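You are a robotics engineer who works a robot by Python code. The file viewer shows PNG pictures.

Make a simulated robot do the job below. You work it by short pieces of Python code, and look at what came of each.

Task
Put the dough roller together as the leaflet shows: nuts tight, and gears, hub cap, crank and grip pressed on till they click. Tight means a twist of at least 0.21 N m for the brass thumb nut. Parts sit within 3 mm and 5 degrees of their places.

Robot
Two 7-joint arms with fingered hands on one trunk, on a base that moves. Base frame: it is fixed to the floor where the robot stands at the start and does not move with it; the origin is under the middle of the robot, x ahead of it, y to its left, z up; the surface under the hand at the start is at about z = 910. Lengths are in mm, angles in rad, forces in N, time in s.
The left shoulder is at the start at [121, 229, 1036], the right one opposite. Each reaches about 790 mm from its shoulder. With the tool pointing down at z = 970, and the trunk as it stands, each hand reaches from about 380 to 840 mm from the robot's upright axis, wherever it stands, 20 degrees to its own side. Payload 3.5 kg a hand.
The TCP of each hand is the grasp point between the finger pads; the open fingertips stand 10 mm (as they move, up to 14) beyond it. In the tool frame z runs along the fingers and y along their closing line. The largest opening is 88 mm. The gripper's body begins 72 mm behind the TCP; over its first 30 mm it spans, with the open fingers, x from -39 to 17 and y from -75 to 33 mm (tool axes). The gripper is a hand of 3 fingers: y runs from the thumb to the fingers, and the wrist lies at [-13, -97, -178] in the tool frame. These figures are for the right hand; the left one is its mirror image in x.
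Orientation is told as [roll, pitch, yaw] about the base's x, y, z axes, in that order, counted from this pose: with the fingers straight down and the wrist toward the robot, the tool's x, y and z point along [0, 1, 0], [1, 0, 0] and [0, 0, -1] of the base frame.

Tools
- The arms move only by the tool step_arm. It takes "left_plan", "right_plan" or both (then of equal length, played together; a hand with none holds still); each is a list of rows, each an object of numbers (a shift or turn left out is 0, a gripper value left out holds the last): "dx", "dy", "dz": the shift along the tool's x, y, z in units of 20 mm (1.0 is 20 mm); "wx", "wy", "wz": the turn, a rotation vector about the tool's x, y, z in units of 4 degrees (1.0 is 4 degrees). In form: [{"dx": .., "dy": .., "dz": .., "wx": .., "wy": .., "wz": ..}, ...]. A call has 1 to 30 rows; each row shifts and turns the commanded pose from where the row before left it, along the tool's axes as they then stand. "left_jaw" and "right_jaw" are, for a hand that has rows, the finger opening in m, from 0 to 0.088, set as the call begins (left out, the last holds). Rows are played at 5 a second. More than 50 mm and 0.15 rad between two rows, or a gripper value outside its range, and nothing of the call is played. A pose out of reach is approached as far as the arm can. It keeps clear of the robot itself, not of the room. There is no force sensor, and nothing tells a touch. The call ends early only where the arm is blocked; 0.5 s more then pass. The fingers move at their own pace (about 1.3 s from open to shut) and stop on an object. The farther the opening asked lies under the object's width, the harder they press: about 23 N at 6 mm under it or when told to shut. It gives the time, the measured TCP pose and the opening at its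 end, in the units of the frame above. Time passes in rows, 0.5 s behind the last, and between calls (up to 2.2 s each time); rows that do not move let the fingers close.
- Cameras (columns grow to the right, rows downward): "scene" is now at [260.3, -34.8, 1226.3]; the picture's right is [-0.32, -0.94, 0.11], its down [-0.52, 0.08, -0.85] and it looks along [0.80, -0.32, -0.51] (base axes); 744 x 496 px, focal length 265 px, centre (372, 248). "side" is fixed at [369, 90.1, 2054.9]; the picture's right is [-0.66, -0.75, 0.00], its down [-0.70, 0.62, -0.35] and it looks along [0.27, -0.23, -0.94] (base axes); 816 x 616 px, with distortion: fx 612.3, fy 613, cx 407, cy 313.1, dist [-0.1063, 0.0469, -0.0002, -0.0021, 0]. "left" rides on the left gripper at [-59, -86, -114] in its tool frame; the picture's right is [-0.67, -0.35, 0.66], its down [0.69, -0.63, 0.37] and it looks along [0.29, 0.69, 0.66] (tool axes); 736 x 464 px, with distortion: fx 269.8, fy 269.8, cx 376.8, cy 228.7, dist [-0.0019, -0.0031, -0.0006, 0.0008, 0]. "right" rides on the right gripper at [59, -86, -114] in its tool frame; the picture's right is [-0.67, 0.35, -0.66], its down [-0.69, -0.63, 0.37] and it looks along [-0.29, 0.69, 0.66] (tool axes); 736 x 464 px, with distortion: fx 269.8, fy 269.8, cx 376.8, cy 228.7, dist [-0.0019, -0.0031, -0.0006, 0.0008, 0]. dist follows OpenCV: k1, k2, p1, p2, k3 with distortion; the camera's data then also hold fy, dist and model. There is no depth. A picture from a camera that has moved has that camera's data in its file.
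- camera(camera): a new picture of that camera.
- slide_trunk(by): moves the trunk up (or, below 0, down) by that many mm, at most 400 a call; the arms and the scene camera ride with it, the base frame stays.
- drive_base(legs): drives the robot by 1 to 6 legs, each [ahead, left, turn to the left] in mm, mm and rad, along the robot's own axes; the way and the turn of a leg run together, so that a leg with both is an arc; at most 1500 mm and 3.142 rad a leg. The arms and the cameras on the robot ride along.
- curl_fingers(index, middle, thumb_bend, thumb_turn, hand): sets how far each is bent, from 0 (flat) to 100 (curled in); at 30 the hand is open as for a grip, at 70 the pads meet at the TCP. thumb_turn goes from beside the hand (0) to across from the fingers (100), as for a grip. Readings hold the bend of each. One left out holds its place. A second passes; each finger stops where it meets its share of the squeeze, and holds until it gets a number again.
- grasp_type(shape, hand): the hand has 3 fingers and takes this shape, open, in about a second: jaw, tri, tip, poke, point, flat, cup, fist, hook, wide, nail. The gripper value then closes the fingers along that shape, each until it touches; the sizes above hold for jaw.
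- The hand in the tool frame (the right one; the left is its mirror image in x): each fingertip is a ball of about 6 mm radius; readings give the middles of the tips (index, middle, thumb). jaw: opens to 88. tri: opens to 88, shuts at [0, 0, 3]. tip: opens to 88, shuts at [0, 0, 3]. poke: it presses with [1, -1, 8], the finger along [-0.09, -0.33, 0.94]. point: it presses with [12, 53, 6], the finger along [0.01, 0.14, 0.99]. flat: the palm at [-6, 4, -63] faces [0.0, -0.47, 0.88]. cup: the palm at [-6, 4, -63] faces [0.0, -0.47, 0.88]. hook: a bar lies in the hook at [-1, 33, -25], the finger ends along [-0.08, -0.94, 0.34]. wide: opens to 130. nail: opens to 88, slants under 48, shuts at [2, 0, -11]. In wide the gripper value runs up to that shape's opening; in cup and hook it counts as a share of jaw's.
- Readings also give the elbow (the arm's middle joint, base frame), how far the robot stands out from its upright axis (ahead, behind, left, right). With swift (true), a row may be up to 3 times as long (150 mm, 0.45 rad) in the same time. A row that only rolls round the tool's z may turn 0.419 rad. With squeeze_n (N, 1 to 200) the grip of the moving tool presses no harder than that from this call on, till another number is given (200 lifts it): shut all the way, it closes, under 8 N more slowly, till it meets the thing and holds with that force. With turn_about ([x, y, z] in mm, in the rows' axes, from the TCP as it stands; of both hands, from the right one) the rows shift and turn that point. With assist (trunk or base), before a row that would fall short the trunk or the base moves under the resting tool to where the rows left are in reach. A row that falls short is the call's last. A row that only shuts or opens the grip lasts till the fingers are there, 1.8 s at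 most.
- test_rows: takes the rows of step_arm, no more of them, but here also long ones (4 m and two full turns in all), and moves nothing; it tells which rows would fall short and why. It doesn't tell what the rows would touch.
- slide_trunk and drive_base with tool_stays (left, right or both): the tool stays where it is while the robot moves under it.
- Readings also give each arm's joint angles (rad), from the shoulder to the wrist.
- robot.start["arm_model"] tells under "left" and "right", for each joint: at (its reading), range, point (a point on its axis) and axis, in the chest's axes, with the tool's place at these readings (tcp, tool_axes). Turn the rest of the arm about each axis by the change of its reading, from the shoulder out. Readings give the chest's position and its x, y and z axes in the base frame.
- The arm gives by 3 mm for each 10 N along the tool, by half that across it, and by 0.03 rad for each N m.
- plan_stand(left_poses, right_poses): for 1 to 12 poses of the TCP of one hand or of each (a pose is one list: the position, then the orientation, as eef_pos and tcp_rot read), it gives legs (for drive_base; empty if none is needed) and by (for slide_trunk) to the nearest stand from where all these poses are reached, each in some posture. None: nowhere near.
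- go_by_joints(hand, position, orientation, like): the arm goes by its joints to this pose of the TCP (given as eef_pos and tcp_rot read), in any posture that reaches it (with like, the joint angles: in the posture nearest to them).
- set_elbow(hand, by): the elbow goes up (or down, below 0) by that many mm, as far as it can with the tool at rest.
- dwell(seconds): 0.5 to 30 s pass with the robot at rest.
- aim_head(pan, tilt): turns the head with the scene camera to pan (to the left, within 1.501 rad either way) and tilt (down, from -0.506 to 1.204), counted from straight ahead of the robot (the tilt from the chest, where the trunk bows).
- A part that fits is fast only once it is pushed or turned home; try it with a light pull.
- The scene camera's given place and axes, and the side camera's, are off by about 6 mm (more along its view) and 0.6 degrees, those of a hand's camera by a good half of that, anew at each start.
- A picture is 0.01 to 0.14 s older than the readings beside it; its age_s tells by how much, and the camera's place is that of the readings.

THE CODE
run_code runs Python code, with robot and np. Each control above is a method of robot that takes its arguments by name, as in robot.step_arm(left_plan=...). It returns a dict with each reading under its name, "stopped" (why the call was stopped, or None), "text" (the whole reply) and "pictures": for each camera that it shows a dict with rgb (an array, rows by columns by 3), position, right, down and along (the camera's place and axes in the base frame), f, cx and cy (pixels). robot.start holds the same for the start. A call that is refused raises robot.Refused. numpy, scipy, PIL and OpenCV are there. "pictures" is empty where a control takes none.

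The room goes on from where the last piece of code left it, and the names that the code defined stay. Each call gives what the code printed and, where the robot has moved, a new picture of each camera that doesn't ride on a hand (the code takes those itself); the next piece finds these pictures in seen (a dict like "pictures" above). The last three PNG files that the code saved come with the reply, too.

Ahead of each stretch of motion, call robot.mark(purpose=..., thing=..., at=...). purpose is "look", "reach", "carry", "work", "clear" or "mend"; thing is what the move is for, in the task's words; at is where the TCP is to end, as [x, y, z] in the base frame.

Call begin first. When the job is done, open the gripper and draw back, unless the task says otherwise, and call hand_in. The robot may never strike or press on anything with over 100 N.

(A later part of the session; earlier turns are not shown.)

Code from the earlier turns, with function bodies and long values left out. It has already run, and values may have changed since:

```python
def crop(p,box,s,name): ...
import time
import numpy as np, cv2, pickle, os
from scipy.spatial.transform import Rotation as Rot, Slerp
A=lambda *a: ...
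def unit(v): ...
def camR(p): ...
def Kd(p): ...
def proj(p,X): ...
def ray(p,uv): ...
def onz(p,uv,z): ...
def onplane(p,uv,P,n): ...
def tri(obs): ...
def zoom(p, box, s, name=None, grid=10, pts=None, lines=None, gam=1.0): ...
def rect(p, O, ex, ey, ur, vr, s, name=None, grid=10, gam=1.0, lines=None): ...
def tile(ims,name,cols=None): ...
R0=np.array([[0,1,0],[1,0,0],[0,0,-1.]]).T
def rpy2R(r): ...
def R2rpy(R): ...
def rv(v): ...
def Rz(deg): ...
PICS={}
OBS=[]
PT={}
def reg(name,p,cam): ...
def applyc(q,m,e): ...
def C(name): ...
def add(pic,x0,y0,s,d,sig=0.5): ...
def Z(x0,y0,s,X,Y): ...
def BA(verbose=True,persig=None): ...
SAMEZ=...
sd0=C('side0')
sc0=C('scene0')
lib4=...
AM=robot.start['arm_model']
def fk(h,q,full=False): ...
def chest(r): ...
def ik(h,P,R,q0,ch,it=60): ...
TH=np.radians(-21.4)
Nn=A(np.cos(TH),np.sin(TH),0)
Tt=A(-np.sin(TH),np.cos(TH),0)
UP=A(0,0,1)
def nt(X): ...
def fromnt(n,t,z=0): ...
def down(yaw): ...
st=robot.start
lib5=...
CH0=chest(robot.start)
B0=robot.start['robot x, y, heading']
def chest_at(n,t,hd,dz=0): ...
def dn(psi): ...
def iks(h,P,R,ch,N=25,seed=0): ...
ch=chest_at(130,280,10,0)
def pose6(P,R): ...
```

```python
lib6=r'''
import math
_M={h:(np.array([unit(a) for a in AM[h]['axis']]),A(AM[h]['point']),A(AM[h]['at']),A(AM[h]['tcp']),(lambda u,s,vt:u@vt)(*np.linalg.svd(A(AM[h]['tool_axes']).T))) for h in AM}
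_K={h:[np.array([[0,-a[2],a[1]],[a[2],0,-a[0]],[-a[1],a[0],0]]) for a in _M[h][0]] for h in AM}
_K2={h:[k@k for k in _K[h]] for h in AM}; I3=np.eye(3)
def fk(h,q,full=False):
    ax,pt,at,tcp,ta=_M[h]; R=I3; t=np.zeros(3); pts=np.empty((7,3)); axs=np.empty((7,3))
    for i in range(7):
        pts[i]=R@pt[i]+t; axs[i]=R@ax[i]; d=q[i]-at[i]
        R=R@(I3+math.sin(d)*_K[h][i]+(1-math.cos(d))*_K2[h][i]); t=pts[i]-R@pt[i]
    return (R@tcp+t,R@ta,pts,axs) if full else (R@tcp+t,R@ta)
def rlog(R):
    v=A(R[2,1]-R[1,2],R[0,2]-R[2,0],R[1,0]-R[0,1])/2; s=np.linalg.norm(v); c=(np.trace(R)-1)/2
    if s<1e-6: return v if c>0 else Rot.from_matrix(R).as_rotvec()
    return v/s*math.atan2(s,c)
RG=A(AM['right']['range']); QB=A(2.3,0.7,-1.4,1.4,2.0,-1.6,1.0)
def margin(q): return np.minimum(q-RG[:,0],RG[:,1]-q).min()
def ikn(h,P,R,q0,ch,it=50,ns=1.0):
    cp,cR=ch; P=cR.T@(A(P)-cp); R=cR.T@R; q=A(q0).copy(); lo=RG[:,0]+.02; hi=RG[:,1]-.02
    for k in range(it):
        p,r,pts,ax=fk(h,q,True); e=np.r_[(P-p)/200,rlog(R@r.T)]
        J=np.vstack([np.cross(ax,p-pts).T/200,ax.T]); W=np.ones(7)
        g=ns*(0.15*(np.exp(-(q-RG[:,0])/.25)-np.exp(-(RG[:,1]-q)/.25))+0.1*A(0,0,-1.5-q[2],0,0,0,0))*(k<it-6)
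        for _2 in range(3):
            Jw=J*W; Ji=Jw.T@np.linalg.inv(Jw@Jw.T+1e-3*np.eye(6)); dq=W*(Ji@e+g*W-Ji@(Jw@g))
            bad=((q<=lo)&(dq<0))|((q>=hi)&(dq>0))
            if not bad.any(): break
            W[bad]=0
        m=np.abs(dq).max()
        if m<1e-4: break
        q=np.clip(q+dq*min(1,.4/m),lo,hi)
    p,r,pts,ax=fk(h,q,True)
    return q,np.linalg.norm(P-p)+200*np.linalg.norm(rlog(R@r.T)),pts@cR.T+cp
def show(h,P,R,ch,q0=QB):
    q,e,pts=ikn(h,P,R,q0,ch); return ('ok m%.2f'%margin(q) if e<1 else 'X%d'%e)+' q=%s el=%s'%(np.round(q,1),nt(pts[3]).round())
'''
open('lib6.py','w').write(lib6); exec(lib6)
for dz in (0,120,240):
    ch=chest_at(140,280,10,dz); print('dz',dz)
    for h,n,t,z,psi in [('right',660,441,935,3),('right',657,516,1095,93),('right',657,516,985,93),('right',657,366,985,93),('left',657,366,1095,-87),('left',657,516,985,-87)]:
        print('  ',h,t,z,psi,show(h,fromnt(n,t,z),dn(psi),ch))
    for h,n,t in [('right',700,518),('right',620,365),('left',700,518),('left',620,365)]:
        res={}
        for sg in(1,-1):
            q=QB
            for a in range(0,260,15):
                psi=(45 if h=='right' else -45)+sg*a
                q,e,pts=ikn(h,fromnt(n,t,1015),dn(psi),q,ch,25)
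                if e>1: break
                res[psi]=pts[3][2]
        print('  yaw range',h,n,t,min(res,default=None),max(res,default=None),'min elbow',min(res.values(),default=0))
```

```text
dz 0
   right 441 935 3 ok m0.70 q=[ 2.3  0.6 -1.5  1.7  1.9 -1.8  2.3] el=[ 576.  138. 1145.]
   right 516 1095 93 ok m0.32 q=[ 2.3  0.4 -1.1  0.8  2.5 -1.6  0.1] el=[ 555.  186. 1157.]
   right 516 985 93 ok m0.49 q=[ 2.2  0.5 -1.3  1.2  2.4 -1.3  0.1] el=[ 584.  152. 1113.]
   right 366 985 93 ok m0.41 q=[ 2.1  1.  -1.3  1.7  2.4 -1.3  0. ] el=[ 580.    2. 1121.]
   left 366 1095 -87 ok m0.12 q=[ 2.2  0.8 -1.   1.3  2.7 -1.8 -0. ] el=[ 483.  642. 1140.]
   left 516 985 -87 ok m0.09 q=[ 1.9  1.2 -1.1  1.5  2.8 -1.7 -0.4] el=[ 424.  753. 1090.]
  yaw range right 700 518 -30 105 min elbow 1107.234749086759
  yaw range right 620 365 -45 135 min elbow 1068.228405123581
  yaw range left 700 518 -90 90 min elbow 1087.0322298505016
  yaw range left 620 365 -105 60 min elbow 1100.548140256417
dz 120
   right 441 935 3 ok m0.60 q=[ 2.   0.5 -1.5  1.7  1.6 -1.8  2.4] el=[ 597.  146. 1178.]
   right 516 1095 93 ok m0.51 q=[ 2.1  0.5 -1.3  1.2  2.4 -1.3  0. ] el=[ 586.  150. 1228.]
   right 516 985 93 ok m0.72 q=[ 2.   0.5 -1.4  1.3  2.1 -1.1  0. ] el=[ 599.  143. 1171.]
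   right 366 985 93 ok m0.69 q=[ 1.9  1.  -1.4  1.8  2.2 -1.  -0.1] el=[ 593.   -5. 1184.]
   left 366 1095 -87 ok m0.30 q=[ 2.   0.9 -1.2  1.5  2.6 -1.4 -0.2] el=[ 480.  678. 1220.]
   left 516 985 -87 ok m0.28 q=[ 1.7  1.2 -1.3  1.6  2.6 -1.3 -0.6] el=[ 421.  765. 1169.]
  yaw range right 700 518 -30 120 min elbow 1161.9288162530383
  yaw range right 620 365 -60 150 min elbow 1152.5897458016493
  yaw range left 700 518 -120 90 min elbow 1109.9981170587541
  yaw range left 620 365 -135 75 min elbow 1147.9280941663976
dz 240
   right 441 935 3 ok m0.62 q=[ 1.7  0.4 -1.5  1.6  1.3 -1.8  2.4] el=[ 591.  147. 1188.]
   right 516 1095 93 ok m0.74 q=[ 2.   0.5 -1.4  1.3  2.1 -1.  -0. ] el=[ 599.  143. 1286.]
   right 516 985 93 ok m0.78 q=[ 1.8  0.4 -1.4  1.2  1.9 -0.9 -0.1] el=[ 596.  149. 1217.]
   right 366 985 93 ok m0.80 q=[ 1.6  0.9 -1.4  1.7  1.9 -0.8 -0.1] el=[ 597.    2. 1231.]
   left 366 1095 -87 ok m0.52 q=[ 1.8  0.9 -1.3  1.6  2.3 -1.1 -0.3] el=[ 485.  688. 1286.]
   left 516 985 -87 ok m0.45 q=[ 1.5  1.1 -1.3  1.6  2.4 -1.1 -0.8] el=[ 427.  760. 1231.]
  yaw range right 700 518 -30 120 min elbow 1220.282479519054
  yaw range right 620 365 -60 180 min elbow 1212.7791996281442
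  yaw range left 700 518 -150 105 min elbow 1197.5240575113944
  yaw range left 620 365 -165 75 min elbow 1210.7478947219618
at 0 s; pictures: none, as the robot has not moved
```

```python
lib7=r'''
ST={'r':robot.start}; CMD={}; LOG=[]
def pose(h,r=None):
    r=r or ST['r']; return A(r[h+'_eef_pos']),rpy2R(r[h+'_tcp_rot'])
def sync(hs=('left','right')):
    for h in hs: CMD[h]=pose(h)
def upd(r,tag=''):
    if 'left_eef_pos' in r:
        ST['r']={k:v for k,v in r.items() if k!='pictures'}; LOG.append((tag,ST['r']))
    if r.get('stopped'): print('STOPPED:',r['stopped'])
    return r
def psi_of(R): return np.degrees(np.arctan2(R[1,1],R[0,1]))+21.4
def stat(hs=('left','right')):
    r=ST['r']
    for h in ([hs] if isinstance(hs,str) else hs):
        P,R=pose(h); Pc,Rc=CMD[h]
        print(h[0],'t%.0f'%r['t'],'nt',nt(P).round(1),'psi %.1f'%psi_of(R),'z',nt(R[:,2]).round(3),'err',nt(P-Pc).round(1),'rot',np.degrees(nt(rlog(R@Rc.T))).round(2),'w',r[h+'_gripper_width'],'q',np.round(r[h+'_joint angles'],1),'el',nt(r[h+'_elbow']).round())
def stand():
    x,y,a=ST['r']['robot x, y, heading']; p=nt(A(x,y,0)); return A(p[0],p[1],np.degrees(a)+21.4)
def dense(wps,blend=30):
    # wps: [(P,R),...] -> dense list with rounded corners
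    seg=[]; 
    for (P0,Ra),(P1,Rb) in zip(wps[:-1],wps[1:]):
        w=rlog(Ra.T@Rb); L=max(np.linalg.norm(P1-P0),np.linalg.norm(w)*250); n=max(1,int(np.ceil(L/2)))
        seg.append([(P0+(P1-P0)*k/n,Ra@rv(w*k/n)) for k in range(n+1)])
    out=list(seg[0]); prev=len(seg[0])-1
    for s in seg[1:]:
        m=min(int(blend/2),prev//2,(len(s)-1)//2)
        if m>=2:
            a=out[-1-m]; b=out[-1]; c=s[m]; del out[-m:]
            wa=rlog(b[1].T@a[1]); wc=rlog(b[1].T@c[1])
            for k in range(1,2*m+1):
                u=k/(2*m); out.append(((1-u)**2*a[0]+2*u*(1-u)*b[0]+u*u*c[0],b[1]@rv((1-u)**2*wa+u*u*wc)))
            out+=s[m+1:]
        else: out+=s[1:]
        prev=len(s)-1
    return out
def plan(h,wps,v=30,w=0.11,blend=30,n=None,ease=True):
    D=dense([CMD[h]]+[(A(P),R) for P,R in wps],blend)
    c=np.r_[0,np.cumsum([max(np.linalg.norm(b[0]-a[0])/v,np.linalg.norm(rlog(a[1].T@b[1]))/w,1e-9) for a,b in zip(D[:-1],D[1:])])]
    def prof(n): 
        k=np.arange(n); return np.minimum(1,np.minimum(k+1,n-k)/3.) if ease else np.ones(n)
    if n is None:
        n=1
        while prof(n).sum()<c[-1]-1e-6: n+=1
    s=np.cumsum(prof(n)); s*=c[-1]/s[-1]; out=[]
    for x in s:
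        i=min(np.searchsorted(c,x,side='right')-1,len(D)-2); u=min(1,(x-c[i])/(c[i+1]-c[i])); a,b=D[i],D[i+1]
        out.append((a[0]+(b[0]-a[0])*u,a[1]@rv(rlog(a[1].T@b[1])*u)))
    return out
def torows(start,ps):
    rows=[];P,R=start
    for P1,R1 in ps:
        d=R.T@(P1-P)/20; w=np.degrees(rlog(R.T@R1))/4
        rows.append(dict(dx=float(d[0]),dy=float(d[1]),dz=float(d[2]),wx=float(w[0]),wy=float(w[1]),wz=float(w[2]))); P,R=P1,R1
    return rows
def mk(L=None,R=None,**kw):
    W={h:x for h,x in(('left',L),('right',R)) if x is not None}
    n=max(len(plan(h,x,**kw)) for h,x in W.items()); kw=dict(kw); kw['n']=n
    return {h:plan(h,x,**kw) for h,x in W.items()}
def test(L=None,R=None,**kw):
    PL=mk(L,R,**kw); n=len(next(iter(PL.values()))); idx=np.unique(np.linspace(0,n-1,min(n,30)).round().astype(int))
    t=robot.test_rows(**{h+'_plan':torows(CMD[h],[p[i] for i in idx]) for h,p in PL.items()})['text']; print('test',n,'rows:',t); return t
def go(L=None,R=None,lj=None,rj=None,sq=None,quiet=False,hold=0,**kw):
    PL=mk(L,R,**kw)
    for h in PL: PL[h]=PL[h]+[PL[h][-1]]*hold
    n=len(next(iter(PL.values())))
    for i in range(0,n,30):
        a={h+'_plan':torows(CMD[h],p[i:i+30]) for h,p in PL.items()}
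        if lj is not None: a['left_jaw']=lj/1000
        if rj is not None: a['right_jaw']=rj/1000
        if sq is not None: a['squeeze_n']=sq
        r=upd(robot.step_arm(**a),'go')
        for h,p in PL.items(): CMD[h]=p[i:i+30][-1]
        if r.get('stopped'): print(r['text'][:600]); stat(list(PL)); sync(list(PL)); raise RuntimeError('stopped')
    if not quiet: stat(list(PL))
    return r
def go1(h,wps,j=None,**kw): return go(**{'L' if h=='left' else 'R':wps,h[0]+'j':j},**kw)
def grip(h,j,sq=None,**kw): return go1(h,[CMD[h]],j,sq=sq,**kw)
def mark(p,thing,at): robot.mark(purpose=p,thing=thing,at=[float(x) for x in at])
def drive(n,t,hd,**kw):
    x,y,a=ST['r']['robot x, y, heading']; d=rv([0,0,-a])@(fromnt(n,t)-A(x,y,0)); da=np.radians(hd-21.4)-a
    if abs(da)>1e-4: d=rv([0,0,-da/2])@d*((da/2)/np.sin(da/2))
    r=upd(robot.drive_base(legs=[[float(d[0]),float(d[1]),float(da)]],**kw),'drive'); sync(); print('stand',stand()); return r
NP=[0]
def snap(*cams):
    NP[0]+=1; out=[]
    for c in cams:
        r=robot.camera(camera=c); upd(r,'cam'); nm='%s%d'%(c,NP[0]); q=reg(nm,r['pictures'][c],c); q['st']=ST['r']; out.append(nm)
    print(out); return out
'''
open('lib7.py','w').write(lib7); exec(lib7); sync()
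for n in PICS: PICS[n]['st']=ST['r']
print('pegs',nt(tri([(sd0,Z(500,145,8,177,433)),(sc0,Z(480,215,8,49,179))])[0]),nt(tri([(sd0,Z(500,145,8,697,293)),(sc0,Z(480,215,8,522,248))])[0]))
T=A([onz(sd0,Z(500,145,8,*q),935.5) for q in [(213,238),(560,155),(718,535),(362,617)]]); print(nt(T),nt(T.mean(0)))
mark('reach','tray',T.mean(0))
r=upd(robot.slide_trunk(by=120,tool_stays='both')); print(r['text']); stat()
```

```text
pegs [ 866.59 -236.47  927.72] [ 861.23 -390.44  923.8 ]
[[ 914.97 -267.21  935.5 ]
 [ 907.63 -368.19  935.5 ]
 [ 786.48 -356.16  935.5 ]
 [ 795.94 -256.39  935.5 ]] [ 851.26 -311.99  935.5 ]
t: 2.4
left_eef_pos: [467.2, 18.0, 1247.3]
left_tcp_rot: [0.001, 0.002, -0.001]
left_gripper_width: 87.6
left_shape: jaw
left_bend: [30.0, 30.0, 30.0, 97.0]
left_fingertips: [[-4.9, 49.0, 1.8], [9.4, 49.5, 2.5], [-0.1, -50.1, 1.0]]
left_joint angles: [2.429, 0.867, -1.477, 1.655, 2.285, -1.812, 1.878]
left_elbow: [277.9, 299.2, 1375.7]
right_eef_pos: [378.9, -415.3, 1195.9]
right_tcp_rot: [0.001, 0.001, 0.0]
right_gripper_width: 87.5
right_shape: jaw
right_bend: [30.0, 30.0, 30.0, 97.0]
right_fingertips: [[4.6, 49.3, 2.0], [-8.5, 50.3, 3.0], [-0.3, -50.1, 0.6]]
right_joint angles: [-0.29, 1.745, 1.131, 1.944, 2.339, -1.897, 1.089]
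right_elbow: [68.2, -532.6, 1213.0]
trunk travel left (down, up): [-224.0, 230.0]
robot x, y, heading: [2.0, -4.4, 0.002]
stands out: [532.0, 230.0, 359.0, 603.0]
chest position: [16.9, -2.1, 1145.0]
chest axes: [[0.9892, 0.0002, -0.1468], [0.0, 1.0, 0.0014], [0.1468, -0.0014, 0.9892]]
head pan, tilt: [-0.34, 0.234]
l t2 nt [ 428.4  187.2 1247.3] psi 21.3 z [-0.  0. -1.] err [-0.   0.1 -2.2] rot [ 0.01  0.13 -0.  ] w 87.6 q [ 2.4  0.9 -1.5  1.7  2.3 -1.8  1.9] el [ 150.  380. 1376.]
r t2 nt [ 504.3 -248.4 1195.9] psi 21.4 z [-0.  0. -1.] err [ 0.7 -0.2 -1.7] rot [-0.02  0.05 -0.  ] w 87.5 q [-0.3  1.7  1.1  1.9  2.3 -1.9  1.1] el [ 258. -471. 1213.]
at 2 s; pictures: scene, side
```

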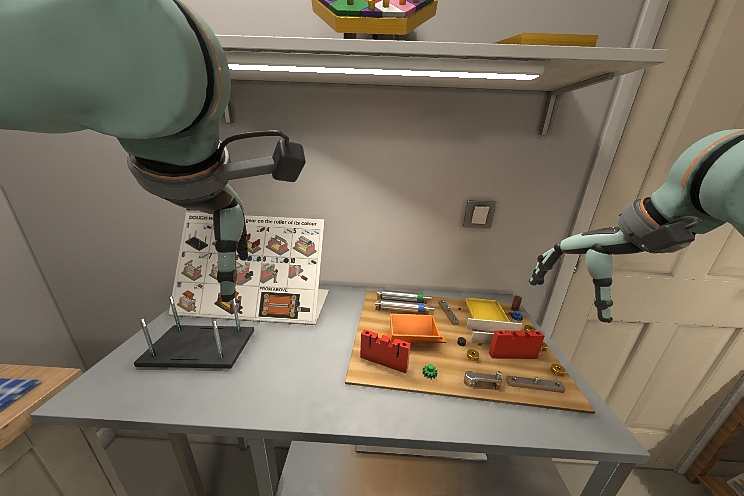

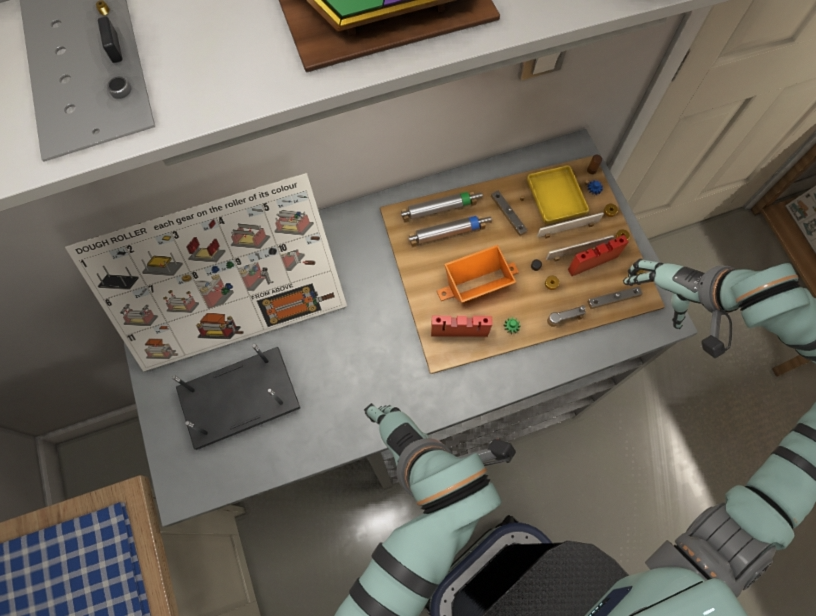

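```python
sync(); r1=ST['r']; n=snap('scene'); sc1=C(n[0]); print(sc1['position'])
lib8=r'''
def chest_at(n,t,hd,dz=0):
    u=dz/120; a=np.radians(18.64+(8.44-18.64)*u); p=A(67.4+(14.9-67.4)*u,3,1013.7+131.3*u)
    Rr=Rz(hd-21.4); return fromnt(n,t)+Rr@p,Rr@rv([0,a,0])
'''
open('lib8.py','w').write(lib8); exec(lib8)
print('far leg foot',nt(onz(sc0,(200,446),0)))
X,e=tri([(sc0,A(264,429)),(sc1,A(288,443))]); print('shelf1 corner?',nt(X),e)
X,e=tri([(sc0,A(264,429)),(sd0,A(388,486))]); print('shelf1 corner',nt(X),e)
print('shelf edge',nt(tri([(sc1,A(668,49)),(sd0,A(706,8))])[0]))
for dz in (0,60,120):
    print('dz',dz)
    for stand_,ps in [((185,290,10),[('right',660,441,935,3),('right',657,516,1095,93),('right',657,366,985,93),('left',657,366,1095,-87),('left',657,516,1095,-87),('left',657,516,985,-87),('left',657,441,990,3)]),
                      ((185,-170,15),[('right',851,-312,930,86),('right',851,-312,1030,86),('left',648,-4,980,-21),('right',886,-416,950,0),('right',840,-398,930,30)])]:
        ch=chest_at(*stand_,dz)
        for h,n_,t,z,psi in ps: print('  ',h,n_,t,z,psi,show(h,fromnt(n_,t,z),dn(psi),ch))
```

```text
['scene1']
[ 162.09  -35.47 1386.97]
far leg foot [701.59 621.59   0.  ]
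shelf1 corner? [ 250.62   60.32 1227.25] [array([0., 0.]), array([12.9, 24. ])]
shelf1 corner [445.24 203.6  759.61] [array([-8.9,  4.4]), array([  6.8, -14.6])]
shelf edge [ 697.   -348.85 1540.  ]
dz 0
   right 660 441 935 3 ok m0.55 q=[ 2.3  0.6 -1.5  1.8  2.  -1.8  2.5] el=[ 612.  145. 1165.]
   right 657 516 1095 93 ok m0.35 q=[ 2.3  0.5 -1.2  1.1  2.5 -1.5  0.2] el=[ 606.  161. 1169.]
   right 657 366 985 93 ok m0.46 q=[ 2.1  1.1 -1.3  1.9  2.4 -1.2  0.1] el=[ 614.   -9. 1134.]
   left 657 366 1095 -87 ok m0.12 q=[ 2.2  0.9 -1.1  1.5  2.7 -1.7  0.1] el=[ 512.  674. 1150.]
   left 657 516 1095 -87 X23 q=[ 1.7  0.9 -0.3  1.5  2.8 -2.5  0.5] el=[ 515.  722. 1039.]
   left 657 516 985 -87 ok m0.10 q=[ 1.9  1.3 -1.2  1.7  2.8 -1.5 -0.3] el=[ 440.  782. 1102.]
   left 657 441 990 3 ok m0.39 q=[ 2.3  1.1 -1.4  2.1  2.  -1.7  2. ] el=[ 465.  720. 1174.]
   right 851 -312 930 86 ok m0.16 q=[ 1.7  1.4 -1.2  1.3  2.7 -1.5 -0.5] el=[ 603. -540. 1073.]
   right 851 -312 1030 86 ok m0.06 q=[ 1.9  1.3 -1.1  1.1  2.8 -1.9 -0.3] el=[ 612. -516. 1102.]
   left 648 -4 980 -21 ok m0.43 q=[ 2.2  1.1 -1.4  2.1  1.9 -1.3  1.3] el=[ 426.  295. 1157.]
   right 886 -416 950 0 ok m0.86 q=[ 1.9  1.7 -1.5  1.6  1.8 -1.3  1.1] el=[ 548. -584. 1108.]
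   right 840 -398 930 30 ok m0.74 q=[ 1.9  1.8 -1.5  1.8  2.1 -1.1  0.4] el=[ 517. -607. 1105.]
dz 60
   right 660 441 935 3 ok m0.56 q=[ 2.1  0.5 -1.6  1.8  1.8 -1.8  2.4] el=[ 605.  148. 1182.]
   right 657 516 1095 93 ok m0.43 q=[ 2.1  0.5 -1.3  1.2  2.4 -1.3  0.1] el=[ 595.  152. 1207.]
   right 657 366 985 93 ok m0.60 q=[ 1.9  1.  -1.4  1.8  2.3 -1.1  0. ] el=[ 602.   -8. 1168.]
   left 657 366 1095 -87 ok m0.22 q=[ 2.   0.9 -1.2  1.5  2.6 -1.5 -0.1] el=[ 492.  679. 1194.]
   left 657 516 1095 -87 ok m0.03 q=[ 1.9  1.2 -1.1  1.5  2.8 -1.7 -0.3] el=[ 436.  758. 1175.]
   left 657 516 985 -87 ok m0.21 q=[ 1.7  1.2 -1.3  1.7  2.7 -1.4 -0.5] el=[ 428.  775. 1143.]
   left 657 441 990 3 ok m0.40 q=[ 2.1  1.  -1.5  2.1  1.7 -1.6  2. ] el=[ 462.  716. 1206.]
   right 851 -312 930 86 ok m0.23 q=[ 1.5  1.3 -1.2  1.2  2.6 -1.4 -0.7] el=[ 595. -529. 1108.]
   right 851 -312 1030 86 ok m0.14 q=[ 1.7  1.3 -1.1  1.1  2.7 -1.7 -0.5] el=[ 598. -516. 1144.]
   left 648 -4 980 -21 ok m0.45 q=[ 2.   1.1 -1.5  2.1  1.7 -1.2  1.3] el=[ 420.  291. 1189.]
   right 886 -416 950 0 ok m0.93 q=[ 1.7  1.5 -1.5  1.6  1.7 -1.1  1.1] el=[ 545. -578. 1155.]
   right 840 -398 930 30 ok m0.82 q=[ 1.6  1.7 -1.5  1.7  1.9 -0.9  0.4] el=[ 518. -602. 1154.]
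dz 120
   right 660 441 935 3 ok m0.62 q=[ 1.8  0.4 -1.5  1.7  1.6 -1.7  2.4] el=[ 590.  147. 1188.]
   right 657 516 1095 93 ok m0.51 q=[ 1.9  0.4 -1.3  1.2  2.4 -1.2  0. ] el=[ 580.  151. 1240.]
   right 657 366 985 93 ok m0.71 q=[ 1.7  0.9 -1.4  1.7  2.2 -1.  -0.1] el=[ 587.   -2. 1195.]
   left 657 366 1095 -87 ok m0.32 q=[ 1.8  0.8 -1.2  1.5  2.5 -1.4 -0.2] el=[ 475.  676. 1231.]
   left 657 516 1095 -87 ok m0.14 q=[ 1.7  1.1 -1.2  1.5  2.7 -1.6 -0.4] el=[ 420.  753. 1218.]
   left 657 516 985 -87 ok m0.30 q=[ 1.5  1.1 -1.3  1.6  2.6 -1.3 -0.6] el=[ 419.  761. 1176.]
   left 657 441 990 3 ok m0.47 q=[ 1.8  0.9 -1.5  2.   1.5 -1.5  2. ] el=[ 455.  710. 1226.]
   right 851 -312 930 86 ok m0.27 q=[ 1.3  1.1 -1.2  1.   2.6 -1.4 -0.8] el=[ 587. -505. 1136.]
   right 851 -312 1030 86 ok m0.21 q=[ 1.5  1.1 -1.2  1.   2.7 -1.6 -0.6] el=[ 587. -504. 1180.]
   left 648 -4 980 -21 ok m0.53 q=[ 1.7  1.  -1.5  2.   1.5 -1.1  1.3] el=[ 412.  282. 1211.]
   right 886 -416 950 0 ok m1.07 q=[ 1.5  1.4 -1.5  1.4  1.5 -1.   1.1] el=[ 545. -566. 1192.]
   right 840 -398 930 30 ok m0.95 q=[ 1.4  1.5 -1.5  1.6  1.8 -0.7  0.3] el=[ 522. -591. 1191.]
at 2 s; pictures: none, as the robot has not moved
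```

```python
mark('reach','tray',fromnt(851,-312,930))
upd(robot.aim_head(pan=-0.25,tilt=0.65))
r=drive(178,-170,15); print(r['text']); n=snap('scene','left','right','side')
tile([zoom(C(n[1]),(0,0,736,464),1,grid=0),zoom(C(n[2]),(0,0,736,464),1,grid=0)],'a.png')
```

```text
stand [ 172.88 -173.37   14.75]
t: 5.9
left_eef_pos: [566.8, -263.9, 1247.9]
left_tcp_rot: [0.005, 0.004, -0.115]
left_gripper_width: 87.6
left_shape: jaw
left_bend: [30.0, 30.0, 30.0, 97.0]
left_fingertips: [[-4.9, 49.0, 1.8], [9.4, 49.5, 2.5], [-0.1, -50.1, 1.0]]
left_joint angles: [2.431, 0.864, -1.478, 1.651, 2.285, -1.813, 1.88]
left_elbow: [410.4, 41.1, 1379.7]
right_eef_pos: [428.1, -681.6, 1195.3]
right_tcp_rot: [0.004, 0.004, -0.114]
right_gripper_width: 87.5
right_shape: jaw
right_bend: [30.0, 30.0, 30.0, 97.0]
right_fingertips: [[4.6, 49.3, 2.0], [-8.5, 50.3, 3.0], [-0.3, -50.1, 0.6]]
right_joint angles: [-0.29, 1.745, 1.133, 1.943, 2.34, -1.899, 1.089]
right_elbow: [106.1, -759.2, 1214.8]
trunk travel left (down, up): [-221.0, 233.0]
robot x, y, heading: [97.7, -224.5, -0.116]
stands out: [533.0, 256.0, 356.0, 605.0]
chest position: [115.6, -229.0, 1144.8]
chest axes: [[0.9824, -0.1143, -0.1476], [0.116, 0.9932, 0.0033], [0.1462, -0.0203, 0.989]]
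head pan, tilt: [-0.25, 0.648]
['scene2', 'left2', 'right2', 'side2']
at 6 s; pictures: scene, side, a.png
```

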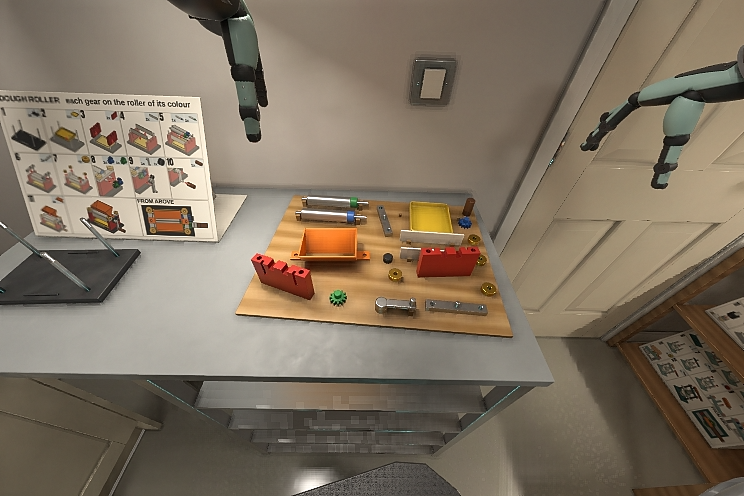

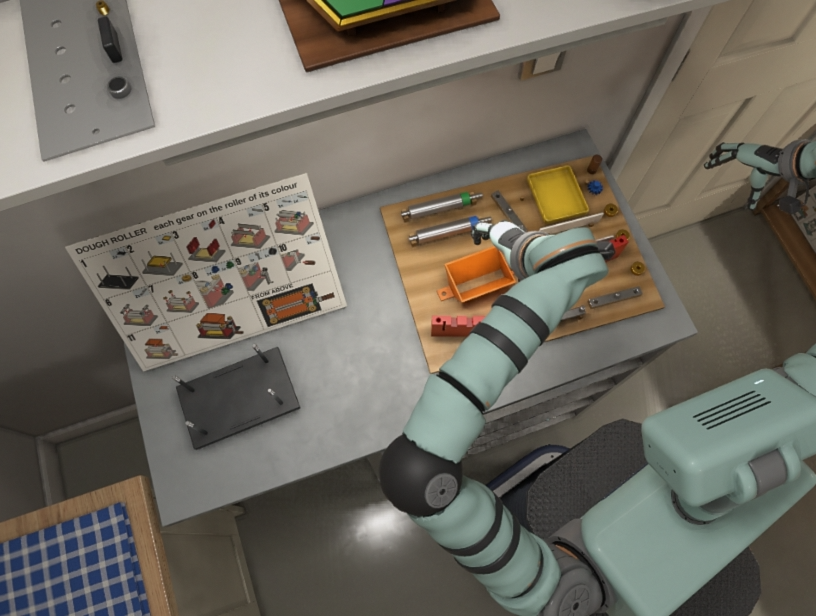

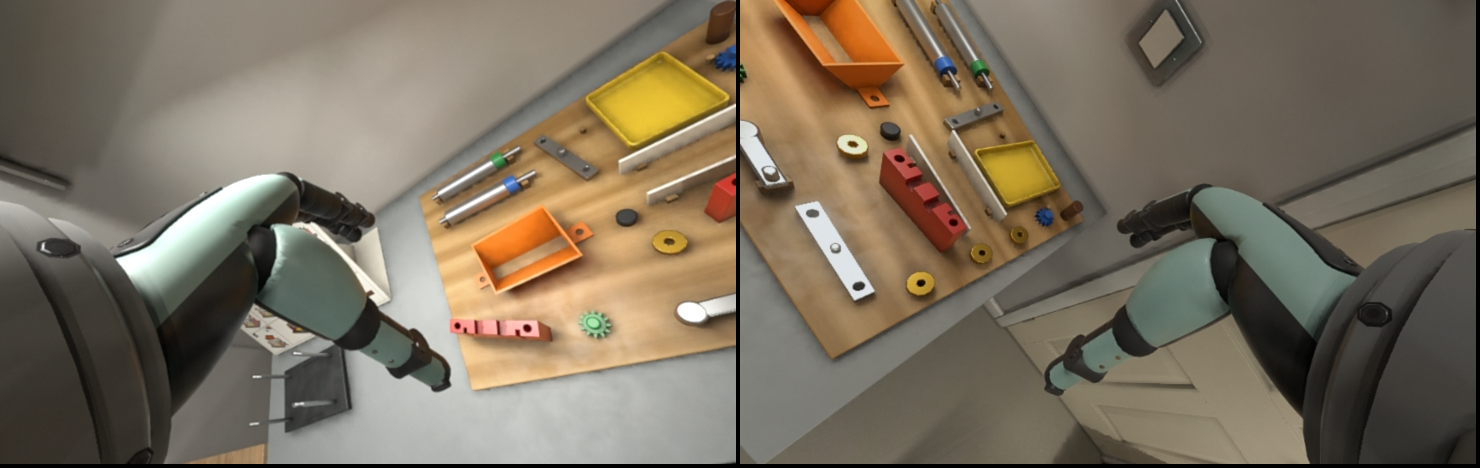

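```python
zoom(C('left2'),(410,0,736,400),4,'a.png',grid=0)
zoom(C('right2'),(0,0,370,370),4,'b.png',grid=0)
zoom(C('scene2'),(230,185,520,345),5.5,'c.png',grid=0)
for nm in('left2','right2','scene2'):
    print(nm,{k:proj(C(nm),PT[k]).round(1).tolist() for k in('dFL','dBL','dFR','hhR','n1','b1f')})
```

```text
left2 {'dFL': [471.5, 390.4], 'dBL': [418.3, 196.6], 'dFR': [1182.8, 253.7], 'hhR': [579.0, 231.0], 'n1': [668.8, 241.2], 'b1f': [542.4, 140.4]}
right2 {'dFL': [-171.6, -82.2], 'dBL': [204.7, -4.2], 'dFR': [83.7, 355.7], 'hhR': [132.0, 96.2], 'n1': [107.7, 140.8], 'b1f': [253.8, 105.1]}
scene2 {'dFL': [232.9, 314.0], 'dBL': [292.5, 195.2], 'dFR': [511.5, 336.7], 'hhR': [363.4, 255.2], 'n1': [393.9, 273.8], 'b1f': [379.6, 208.0]}
at 6 s; pictures: a.png, b.png, c.png
```

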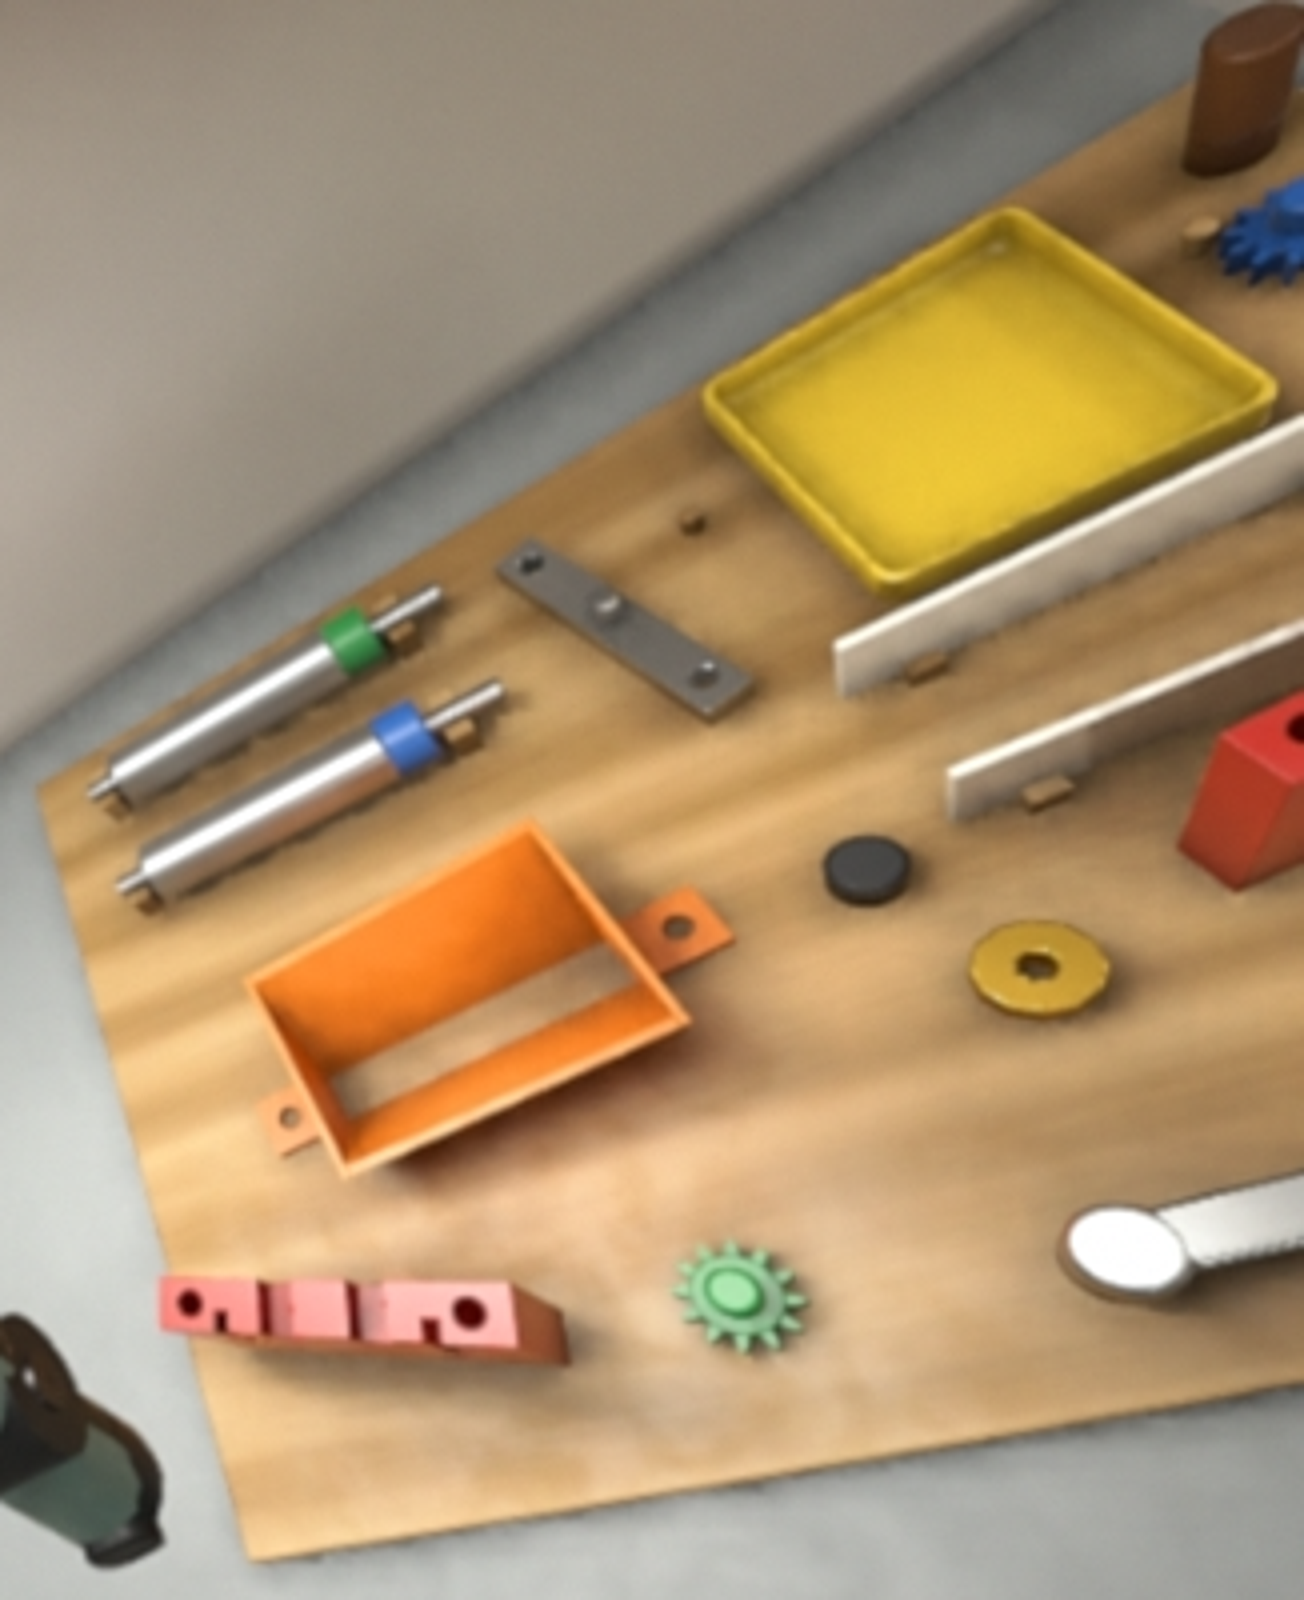

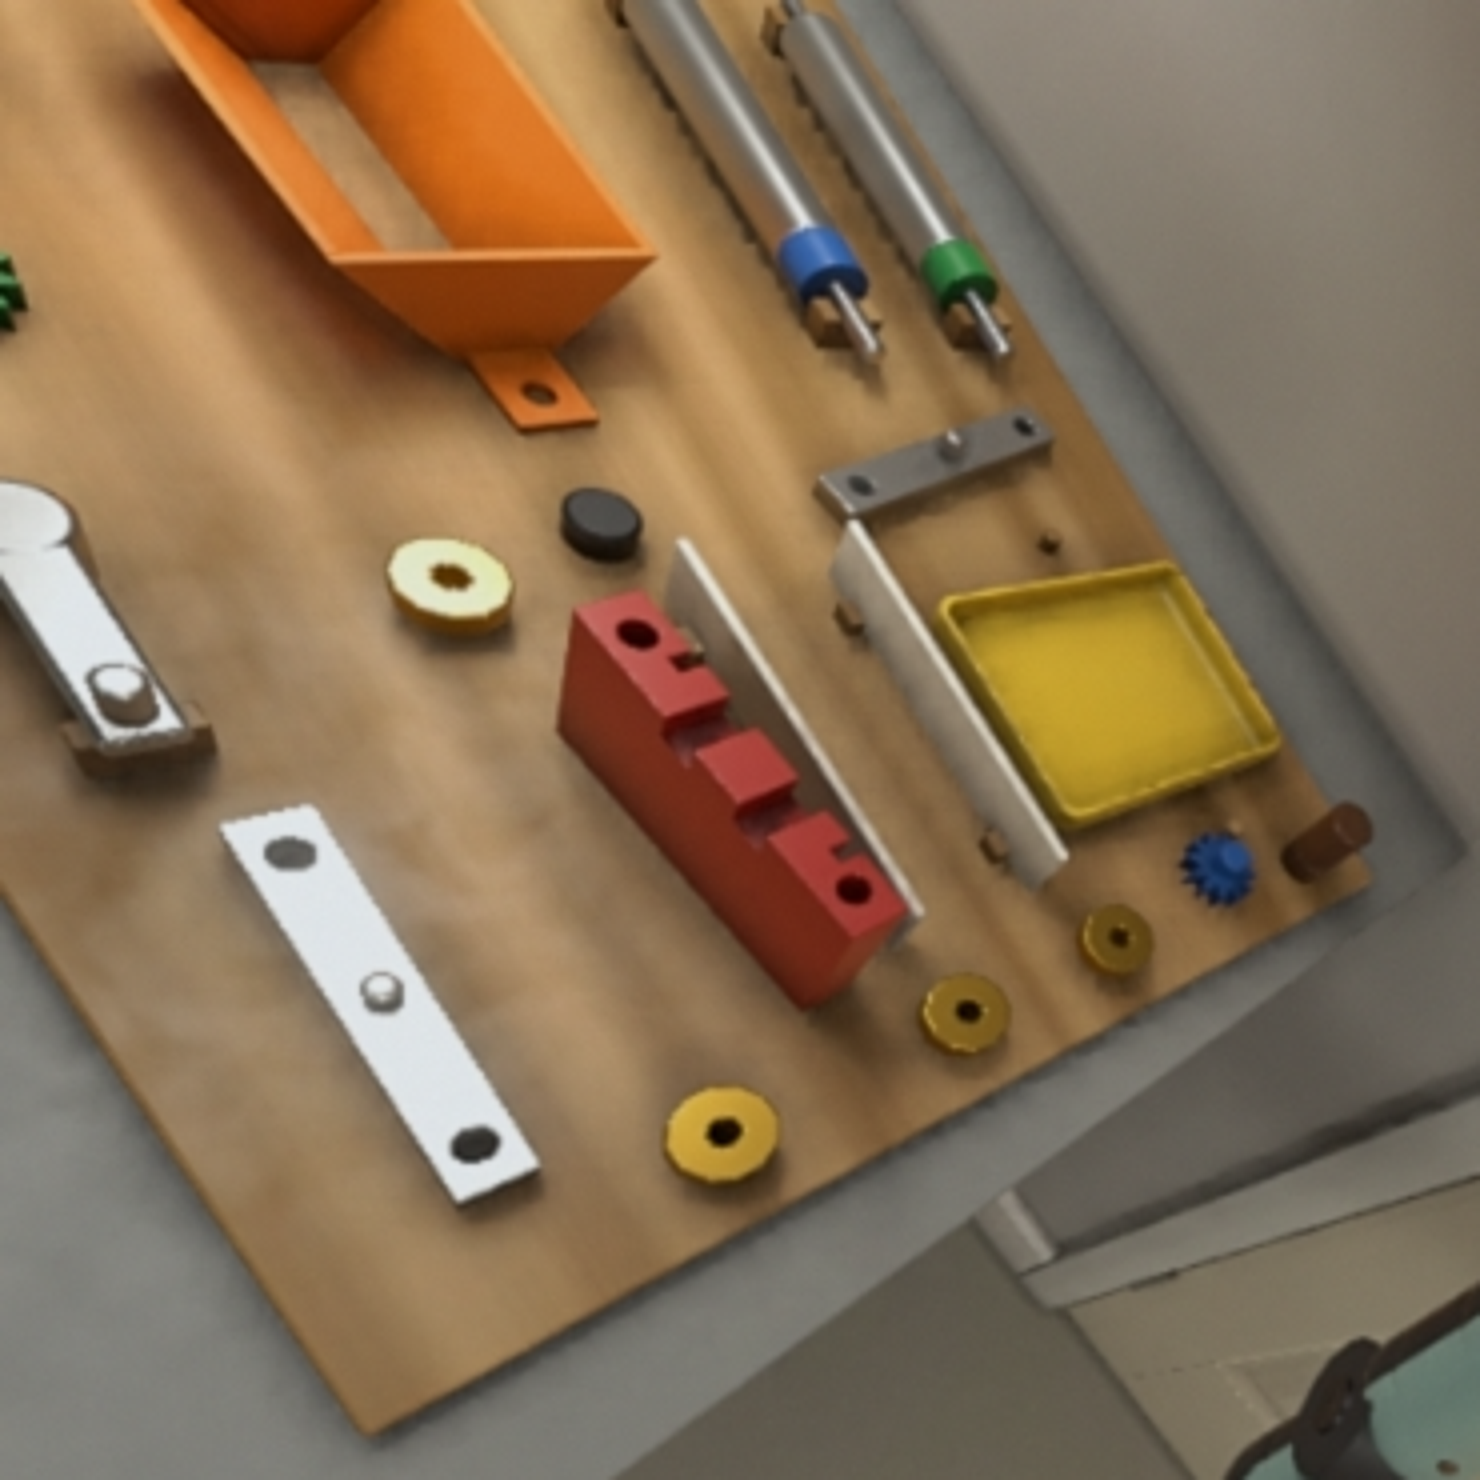

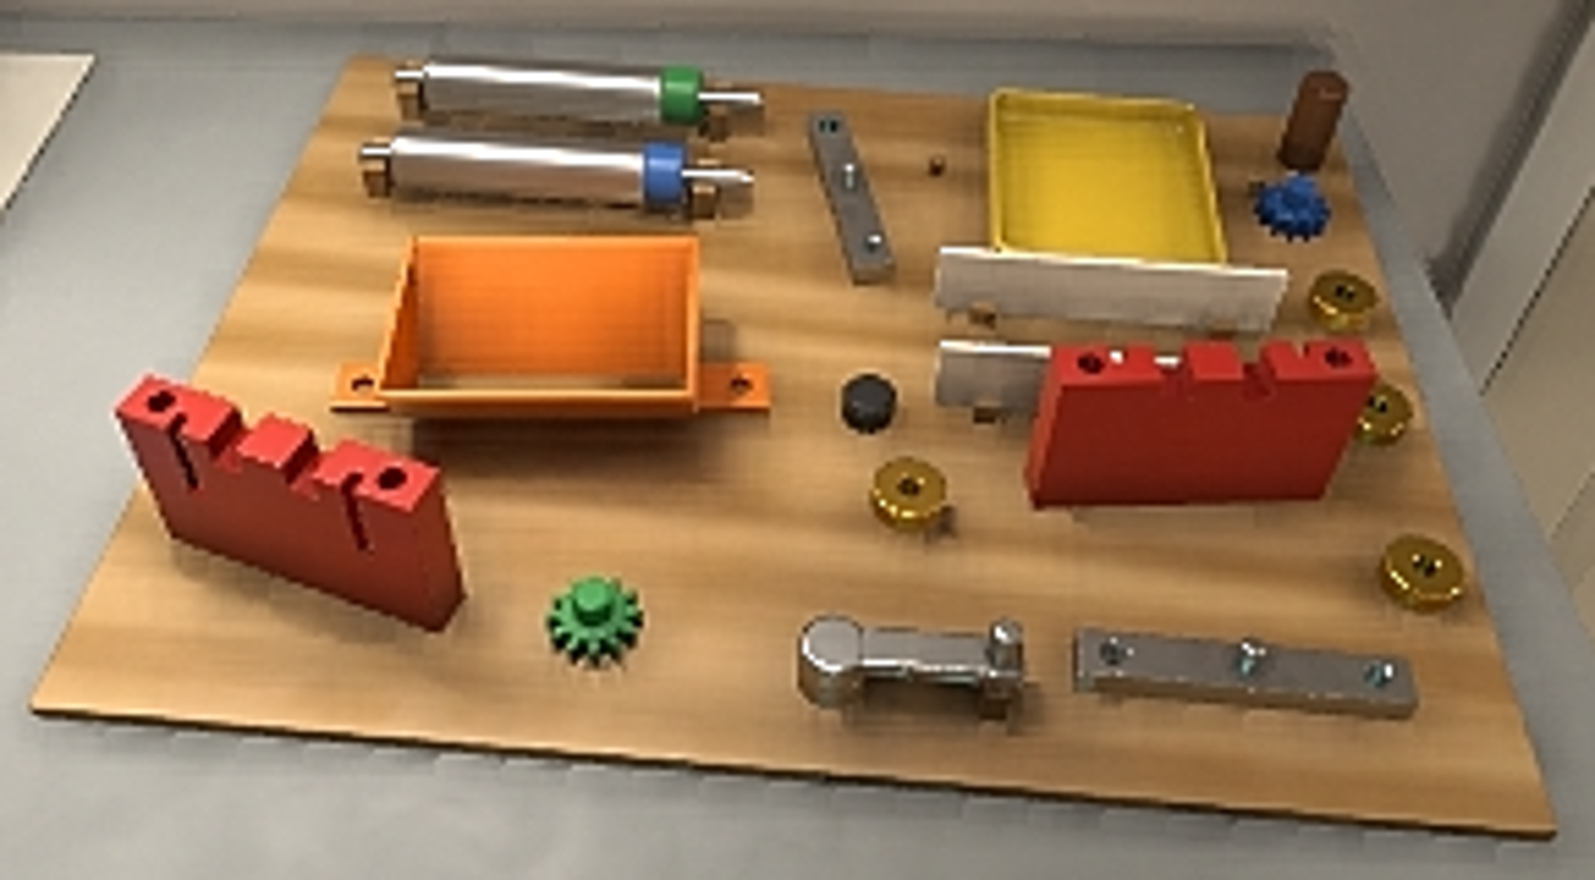

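```python
add('left2',410,0,4,dict(dFL=(249,1560),dBL=(37,788),p1hL=(190,1303),p1hR=(469,1313),p1FL=(159,1330),p1BL=(160,1277),p1BR=(513,1282),p1FR=(520,1348),p1FRb=(570,1365),hBL=(246,983),hBR=(532,820),hFR=(691,1021),hFL=(346,1177),hhL=(290,1117),hhR=(677,928),gg=(733,1293),b1f=(531,563),b1n=(704,675),cap=(867,865),n1=(1039,966),ckh=(1127,1248),l1L=(838,645),l2L=(951,774),p2BL=(1223,735),p2FL=(1275,778),p2BLb=(1179,847),p2FLb=(1236,890),grip=(1255,33)))
add('right2',0,0,4,dict(dFR=(371,1440),hBR=(658,257),hFR=(333,262),hhR=(539,393),b1f=(1023,427),b1n=(861,485),cap=(603,515),n1=(451,577),n2=(1119,936),n3=(968,1011),n4=(724,1131),b2L=(290,853),b2R=(476,1144),b2p=(382,988),ckp=(120,684),p2hL=(637,633),p2hR=(853,889),p2FL=(574,609),p2BL=(641,591),p2BR=(908,911),p2FR=(852,938),p2FLb=(556,731),l1L=(853,523),l1R=(1066,858),l2L=(681,540),l2R=(920,915),bg=(1235,858),grip=(1352,825)))
add('scene2',230,185,5.5,dict(dFL=(29,706),dBL=(351,57),dFR=(1557,829),p1hL=(162,401),p1hR=(392,479),p1FL=(114,409),p1BL=(150,373),p1BR=(441,468),p1FR=(410,511),p1FRb=(440,633),p1FLb=(172,537),hBL=(413,237),hBR=(699,237),hhL=(362,384),hhR=(740,384),gg=(594,591),b1f=(829,125),b1n=(872,242),cap=(869,394),n1=(909,486),n2=(1345,293),n3=(1381,406),n4=(1424,567),ckh=(833,643),ckp=(1005,633),b2L=(1112,652),b2R=(1380,674),b2p=(1250,652),p2hL=(1090,363),p2hR=(1337,357),p2FL=(1058,381),p2FR=(1375,374),p2FLb=(1033,507),l1L=(941,250),l1R=(1287,272),l2L=(941,344),bg=(1301,184),grip=(1327,84)))
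SAMEZ+=[['n1','n2','n3','n4'],['gg','bg'],['hhL','hhR'],['l2L','l2R']]
t0=time.time(); sd=BA(); print(time.time()-t0)
for k in sd:
    if k[:2] not in('p1','p2') or 'h' in k: print(k,nt(PT[k]).round(1),sd[k].round(1),end=' | ')
```

```text
scene [ 2.34  3.52 -4.8  -1.47 -2.07  8.95] +- [1.58 1.48 1.74 2.08 2.   1.71]
side [-0.27  2.19 -3.51 -2.88 -4.64  2.82] +- [2.61 2.67 2.68 2.27 2.23 1.89]
left [ 1.1   0.94  2.56 -1.13  6.    1.66] +- [1.42 1.39 1.76 2.11 2.1  1.89]
right [ 0.96 -1.09 -0.11 -4.15  0.64 -3.08] +- [1.39 1.45 1.73 2.15 2.27 1.93]
scene0 56 rms 0.27 [ 0.14 -0.04 -0.07  0.22 -0.78 -0.37] []
side0 58 rms 0.22 [0. 0. 0. 0. 0. 0.] []
left0 28 rms 0.35 [-0.19  0.2  -0.12  0.81  1.36  0.07] []
right0 30 rms 0.35 [ 0.06 -0.3   0.06 -1.71  0.21  0.48] []
left2 28 rms 0.59 [ 0.16 -0.22  0.04 -1.14 -0.64 -0.36] [('p2FL', [3.9, 0.5])]
right2 28 rms 0.30 [ 0.01  0.3  -0.02  1.27  0.01 -0.58] [('dFR', [-0.6, -1.7])]
scene2 38 rms 0.26 [-0.17  0.03  0.09  0.19  0.67  0.34] []
6.441043853759766
bFL [591.1 543.7 923.2] [2.6 2.3 2. ] | bFR [600.9 335.3 923.2] [2.3 1.9 2. ] | bBR [728.7 341.8 923.1] [2.6 1.9 2. ] | bBL [718.1 550.4 923.2] [2.9 2.4 2. ] | bFRb [600.8 335.4 912.3] [2.3 1.9 2.3] | bBRb [728.7 341.9 913.1] [2.6 1.9 2.3] | sFL [ 612.9  516.4 1022.6] [2.5 2.2 1.9] | sFR [ 620.3  366.4 1022.6] [2.3 1.9 1.9] | sBR [ 708.5  370.4 1022.5] [2.5 1.9 1.9] | sBL [ 700.9  520.8 1022.6] [2.7 2.2 1.9] | sFLb [612.9 516.4 923.2] [2.5 2.2 2. ] | sFRb [620.3 366.4 923.1] [2.3 1.9 2. ] | sBRb [708.4 370.4 923.2] [2.5 1.9 2. ] | sBLb [700.9 520.8 923.2] [2.7 2.2 2. ] | dFL [579.9  80.1 916.1] [1.9 1.5 1.8] | dBL [956.8  52.9 916.1] [2.7 1.8 1.8] | p1hL [653.6  38.9 985.9] [1.9 1.5 1.7] | p1hR [622.6 -43.5 985.9] [1.8 1.5 1.7] | hBL [766.6 -18.8 960.5] [2.1 1.6 1.8] | hBR [ 770.2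 -133.8  960.5] [2.  1.6 1.8] | hFR [ 683.5 -136.1  960.5] [1.9 1.5 1.8] | hhR [ 727.2 -152.   921.4] [2.  1.6 1.9] | gg [ 613.9 -104.4  936.6] [1.8 1.5 1.9] | b1f [ 891.4 -190.6  928.4] [2.3 1.8 1.8] | b1n [ 805.  -206.4  928.4] [2.1 1.7 1.8] | cap [ 717.  -203.   927.8] [1.9 1.6 1.9] | n1 [ 669.  -216.2  930.2] [1.8 1.5 1.8] | hFL [679.9 -21.1 960.4] [1.9 1.5 1.8] | hhL [723.1  -2.4 921.4] [2.1 1.6 1.9] | dFR [ 545.3 -417.8  916. ] [1.8 1.6 1.8] | p2hL [ 680.4 -274.8  985.9] [1.8 1.5 1.7] | p2hR [ 685.8 -362.7  985.9] [1.8 1.6 1.7] | n4 [ 637.6 -398.3  930.2] [1.8 1.6 1.8] | b2L [ 600.4 -281.5  928.4] [1.8 1.5 1.8] | b2R [ 593.1 -369.6  928.4] [1.8 1.5 1.8] | b2p [ 596.8 -325.5  937.4] [1.8 1.5 1.9] | ckh [ 595.6 -185.8  938.5] [1.8 1.5 2. ] | ckp [ 591.8 -240.9  952. ] [1.7 1.5 1.8] | grip [ 888.5 -419.2  960.1] [2.2 2.1 2. ] | l1L [ 778.  -233.9  950.9] [2.  1.6 1.8] | l1R [ 768.4 -374.9  950.9] [2.  1.7 1.8] | l2L [ 722.8 -229.4  950.9] [1.9 1.6 1.8] | bg [ 843.4 -403.   936.5] [2.2 1.9 1.9] | n2 [ 779.4 -407.3  930.2] [2.  1.8 1.8] | n3 [ 715.5 -403.4  930.2] [1.9 1.7 1.8] | l2R [ 712.5 -370.8  950.9] [1.9 1.7 1.8] | fTL [ 925.5  605.8 1173.7] [3.6 2.5 2.3] | fTR [ 918.7  185.1 1172.8] [2.9 1.9 2.1] | fBR [767.  187.3 913.5] [2.8 1.8 2.5] |
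at 6 s; pictures: none, as the robot has not moved
```

```python
OBS[:]=[o for o in OBS if not(o[0]=='left2' and o[1]=='p2FL')]
lib9=r'''
def circ(c,r,n=(0,0,1),N=40):
    n=unit(n); a=unit(np.cross(n,[1,0,0] if abs(n[0])<.9 else [0,1,0])); b=np.cross(n,a); t=np.linspace(0,2*np.pi,N+1)
    return A(c)+r*(np.cos(t)[:,None]*a+np.sin(t)[:,None]*b)
def ball(p,c,r): return circ(c,r,A(c)-p['position'])
def tipsW(h,st):
    P,R=pose(h,st); return P+A(st[h+'_fingertips'])@R.T
def around(p,X,half,s,name=None,**kw):
    u,v=proj(p,X); hw,hh=(half,half) if np.isscalar(half) else half
    box=(int(u-hw),int(v-hh),int(u-hw)+2*hw,int(v-hh)+2*hh); print(p['name'],'origin',box[:2],'s',s)
    return zoom(p,box,s,name,**kw)
'''
open('lib9.py','w').write(lib9); exec(lib9)
ims=[]
for nm,h in(('left2','left'),('right2','right')):
    p=C(nm); T=tipsW(h,p['st']); L=[ball(p,c,6) for c in T]
    ims+=[around(p,T[:2].mean(0),30,8,lines=L,grid=0,gam=.5),around(p,T[2],30,8,lines=L,grid=0,gam=.5)]
    p=C('scene2'); ims.append(around(p,T[:2].mean(0),30,8,lines=[ball(p,c,6) for c in T],grid=0,gam=.5))
tile(ims,'a.png',3)
```

```text
left2 origin (325, 193) s 8
left2 origin (397, 332) s 8
scene2 origin (225, 69) s 8
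right2 origin (362, 197) s 8
right2 origin (292, 337) s 8
scene2 origin (557, 114) s 8
at 6 s; pictures: a.png
```

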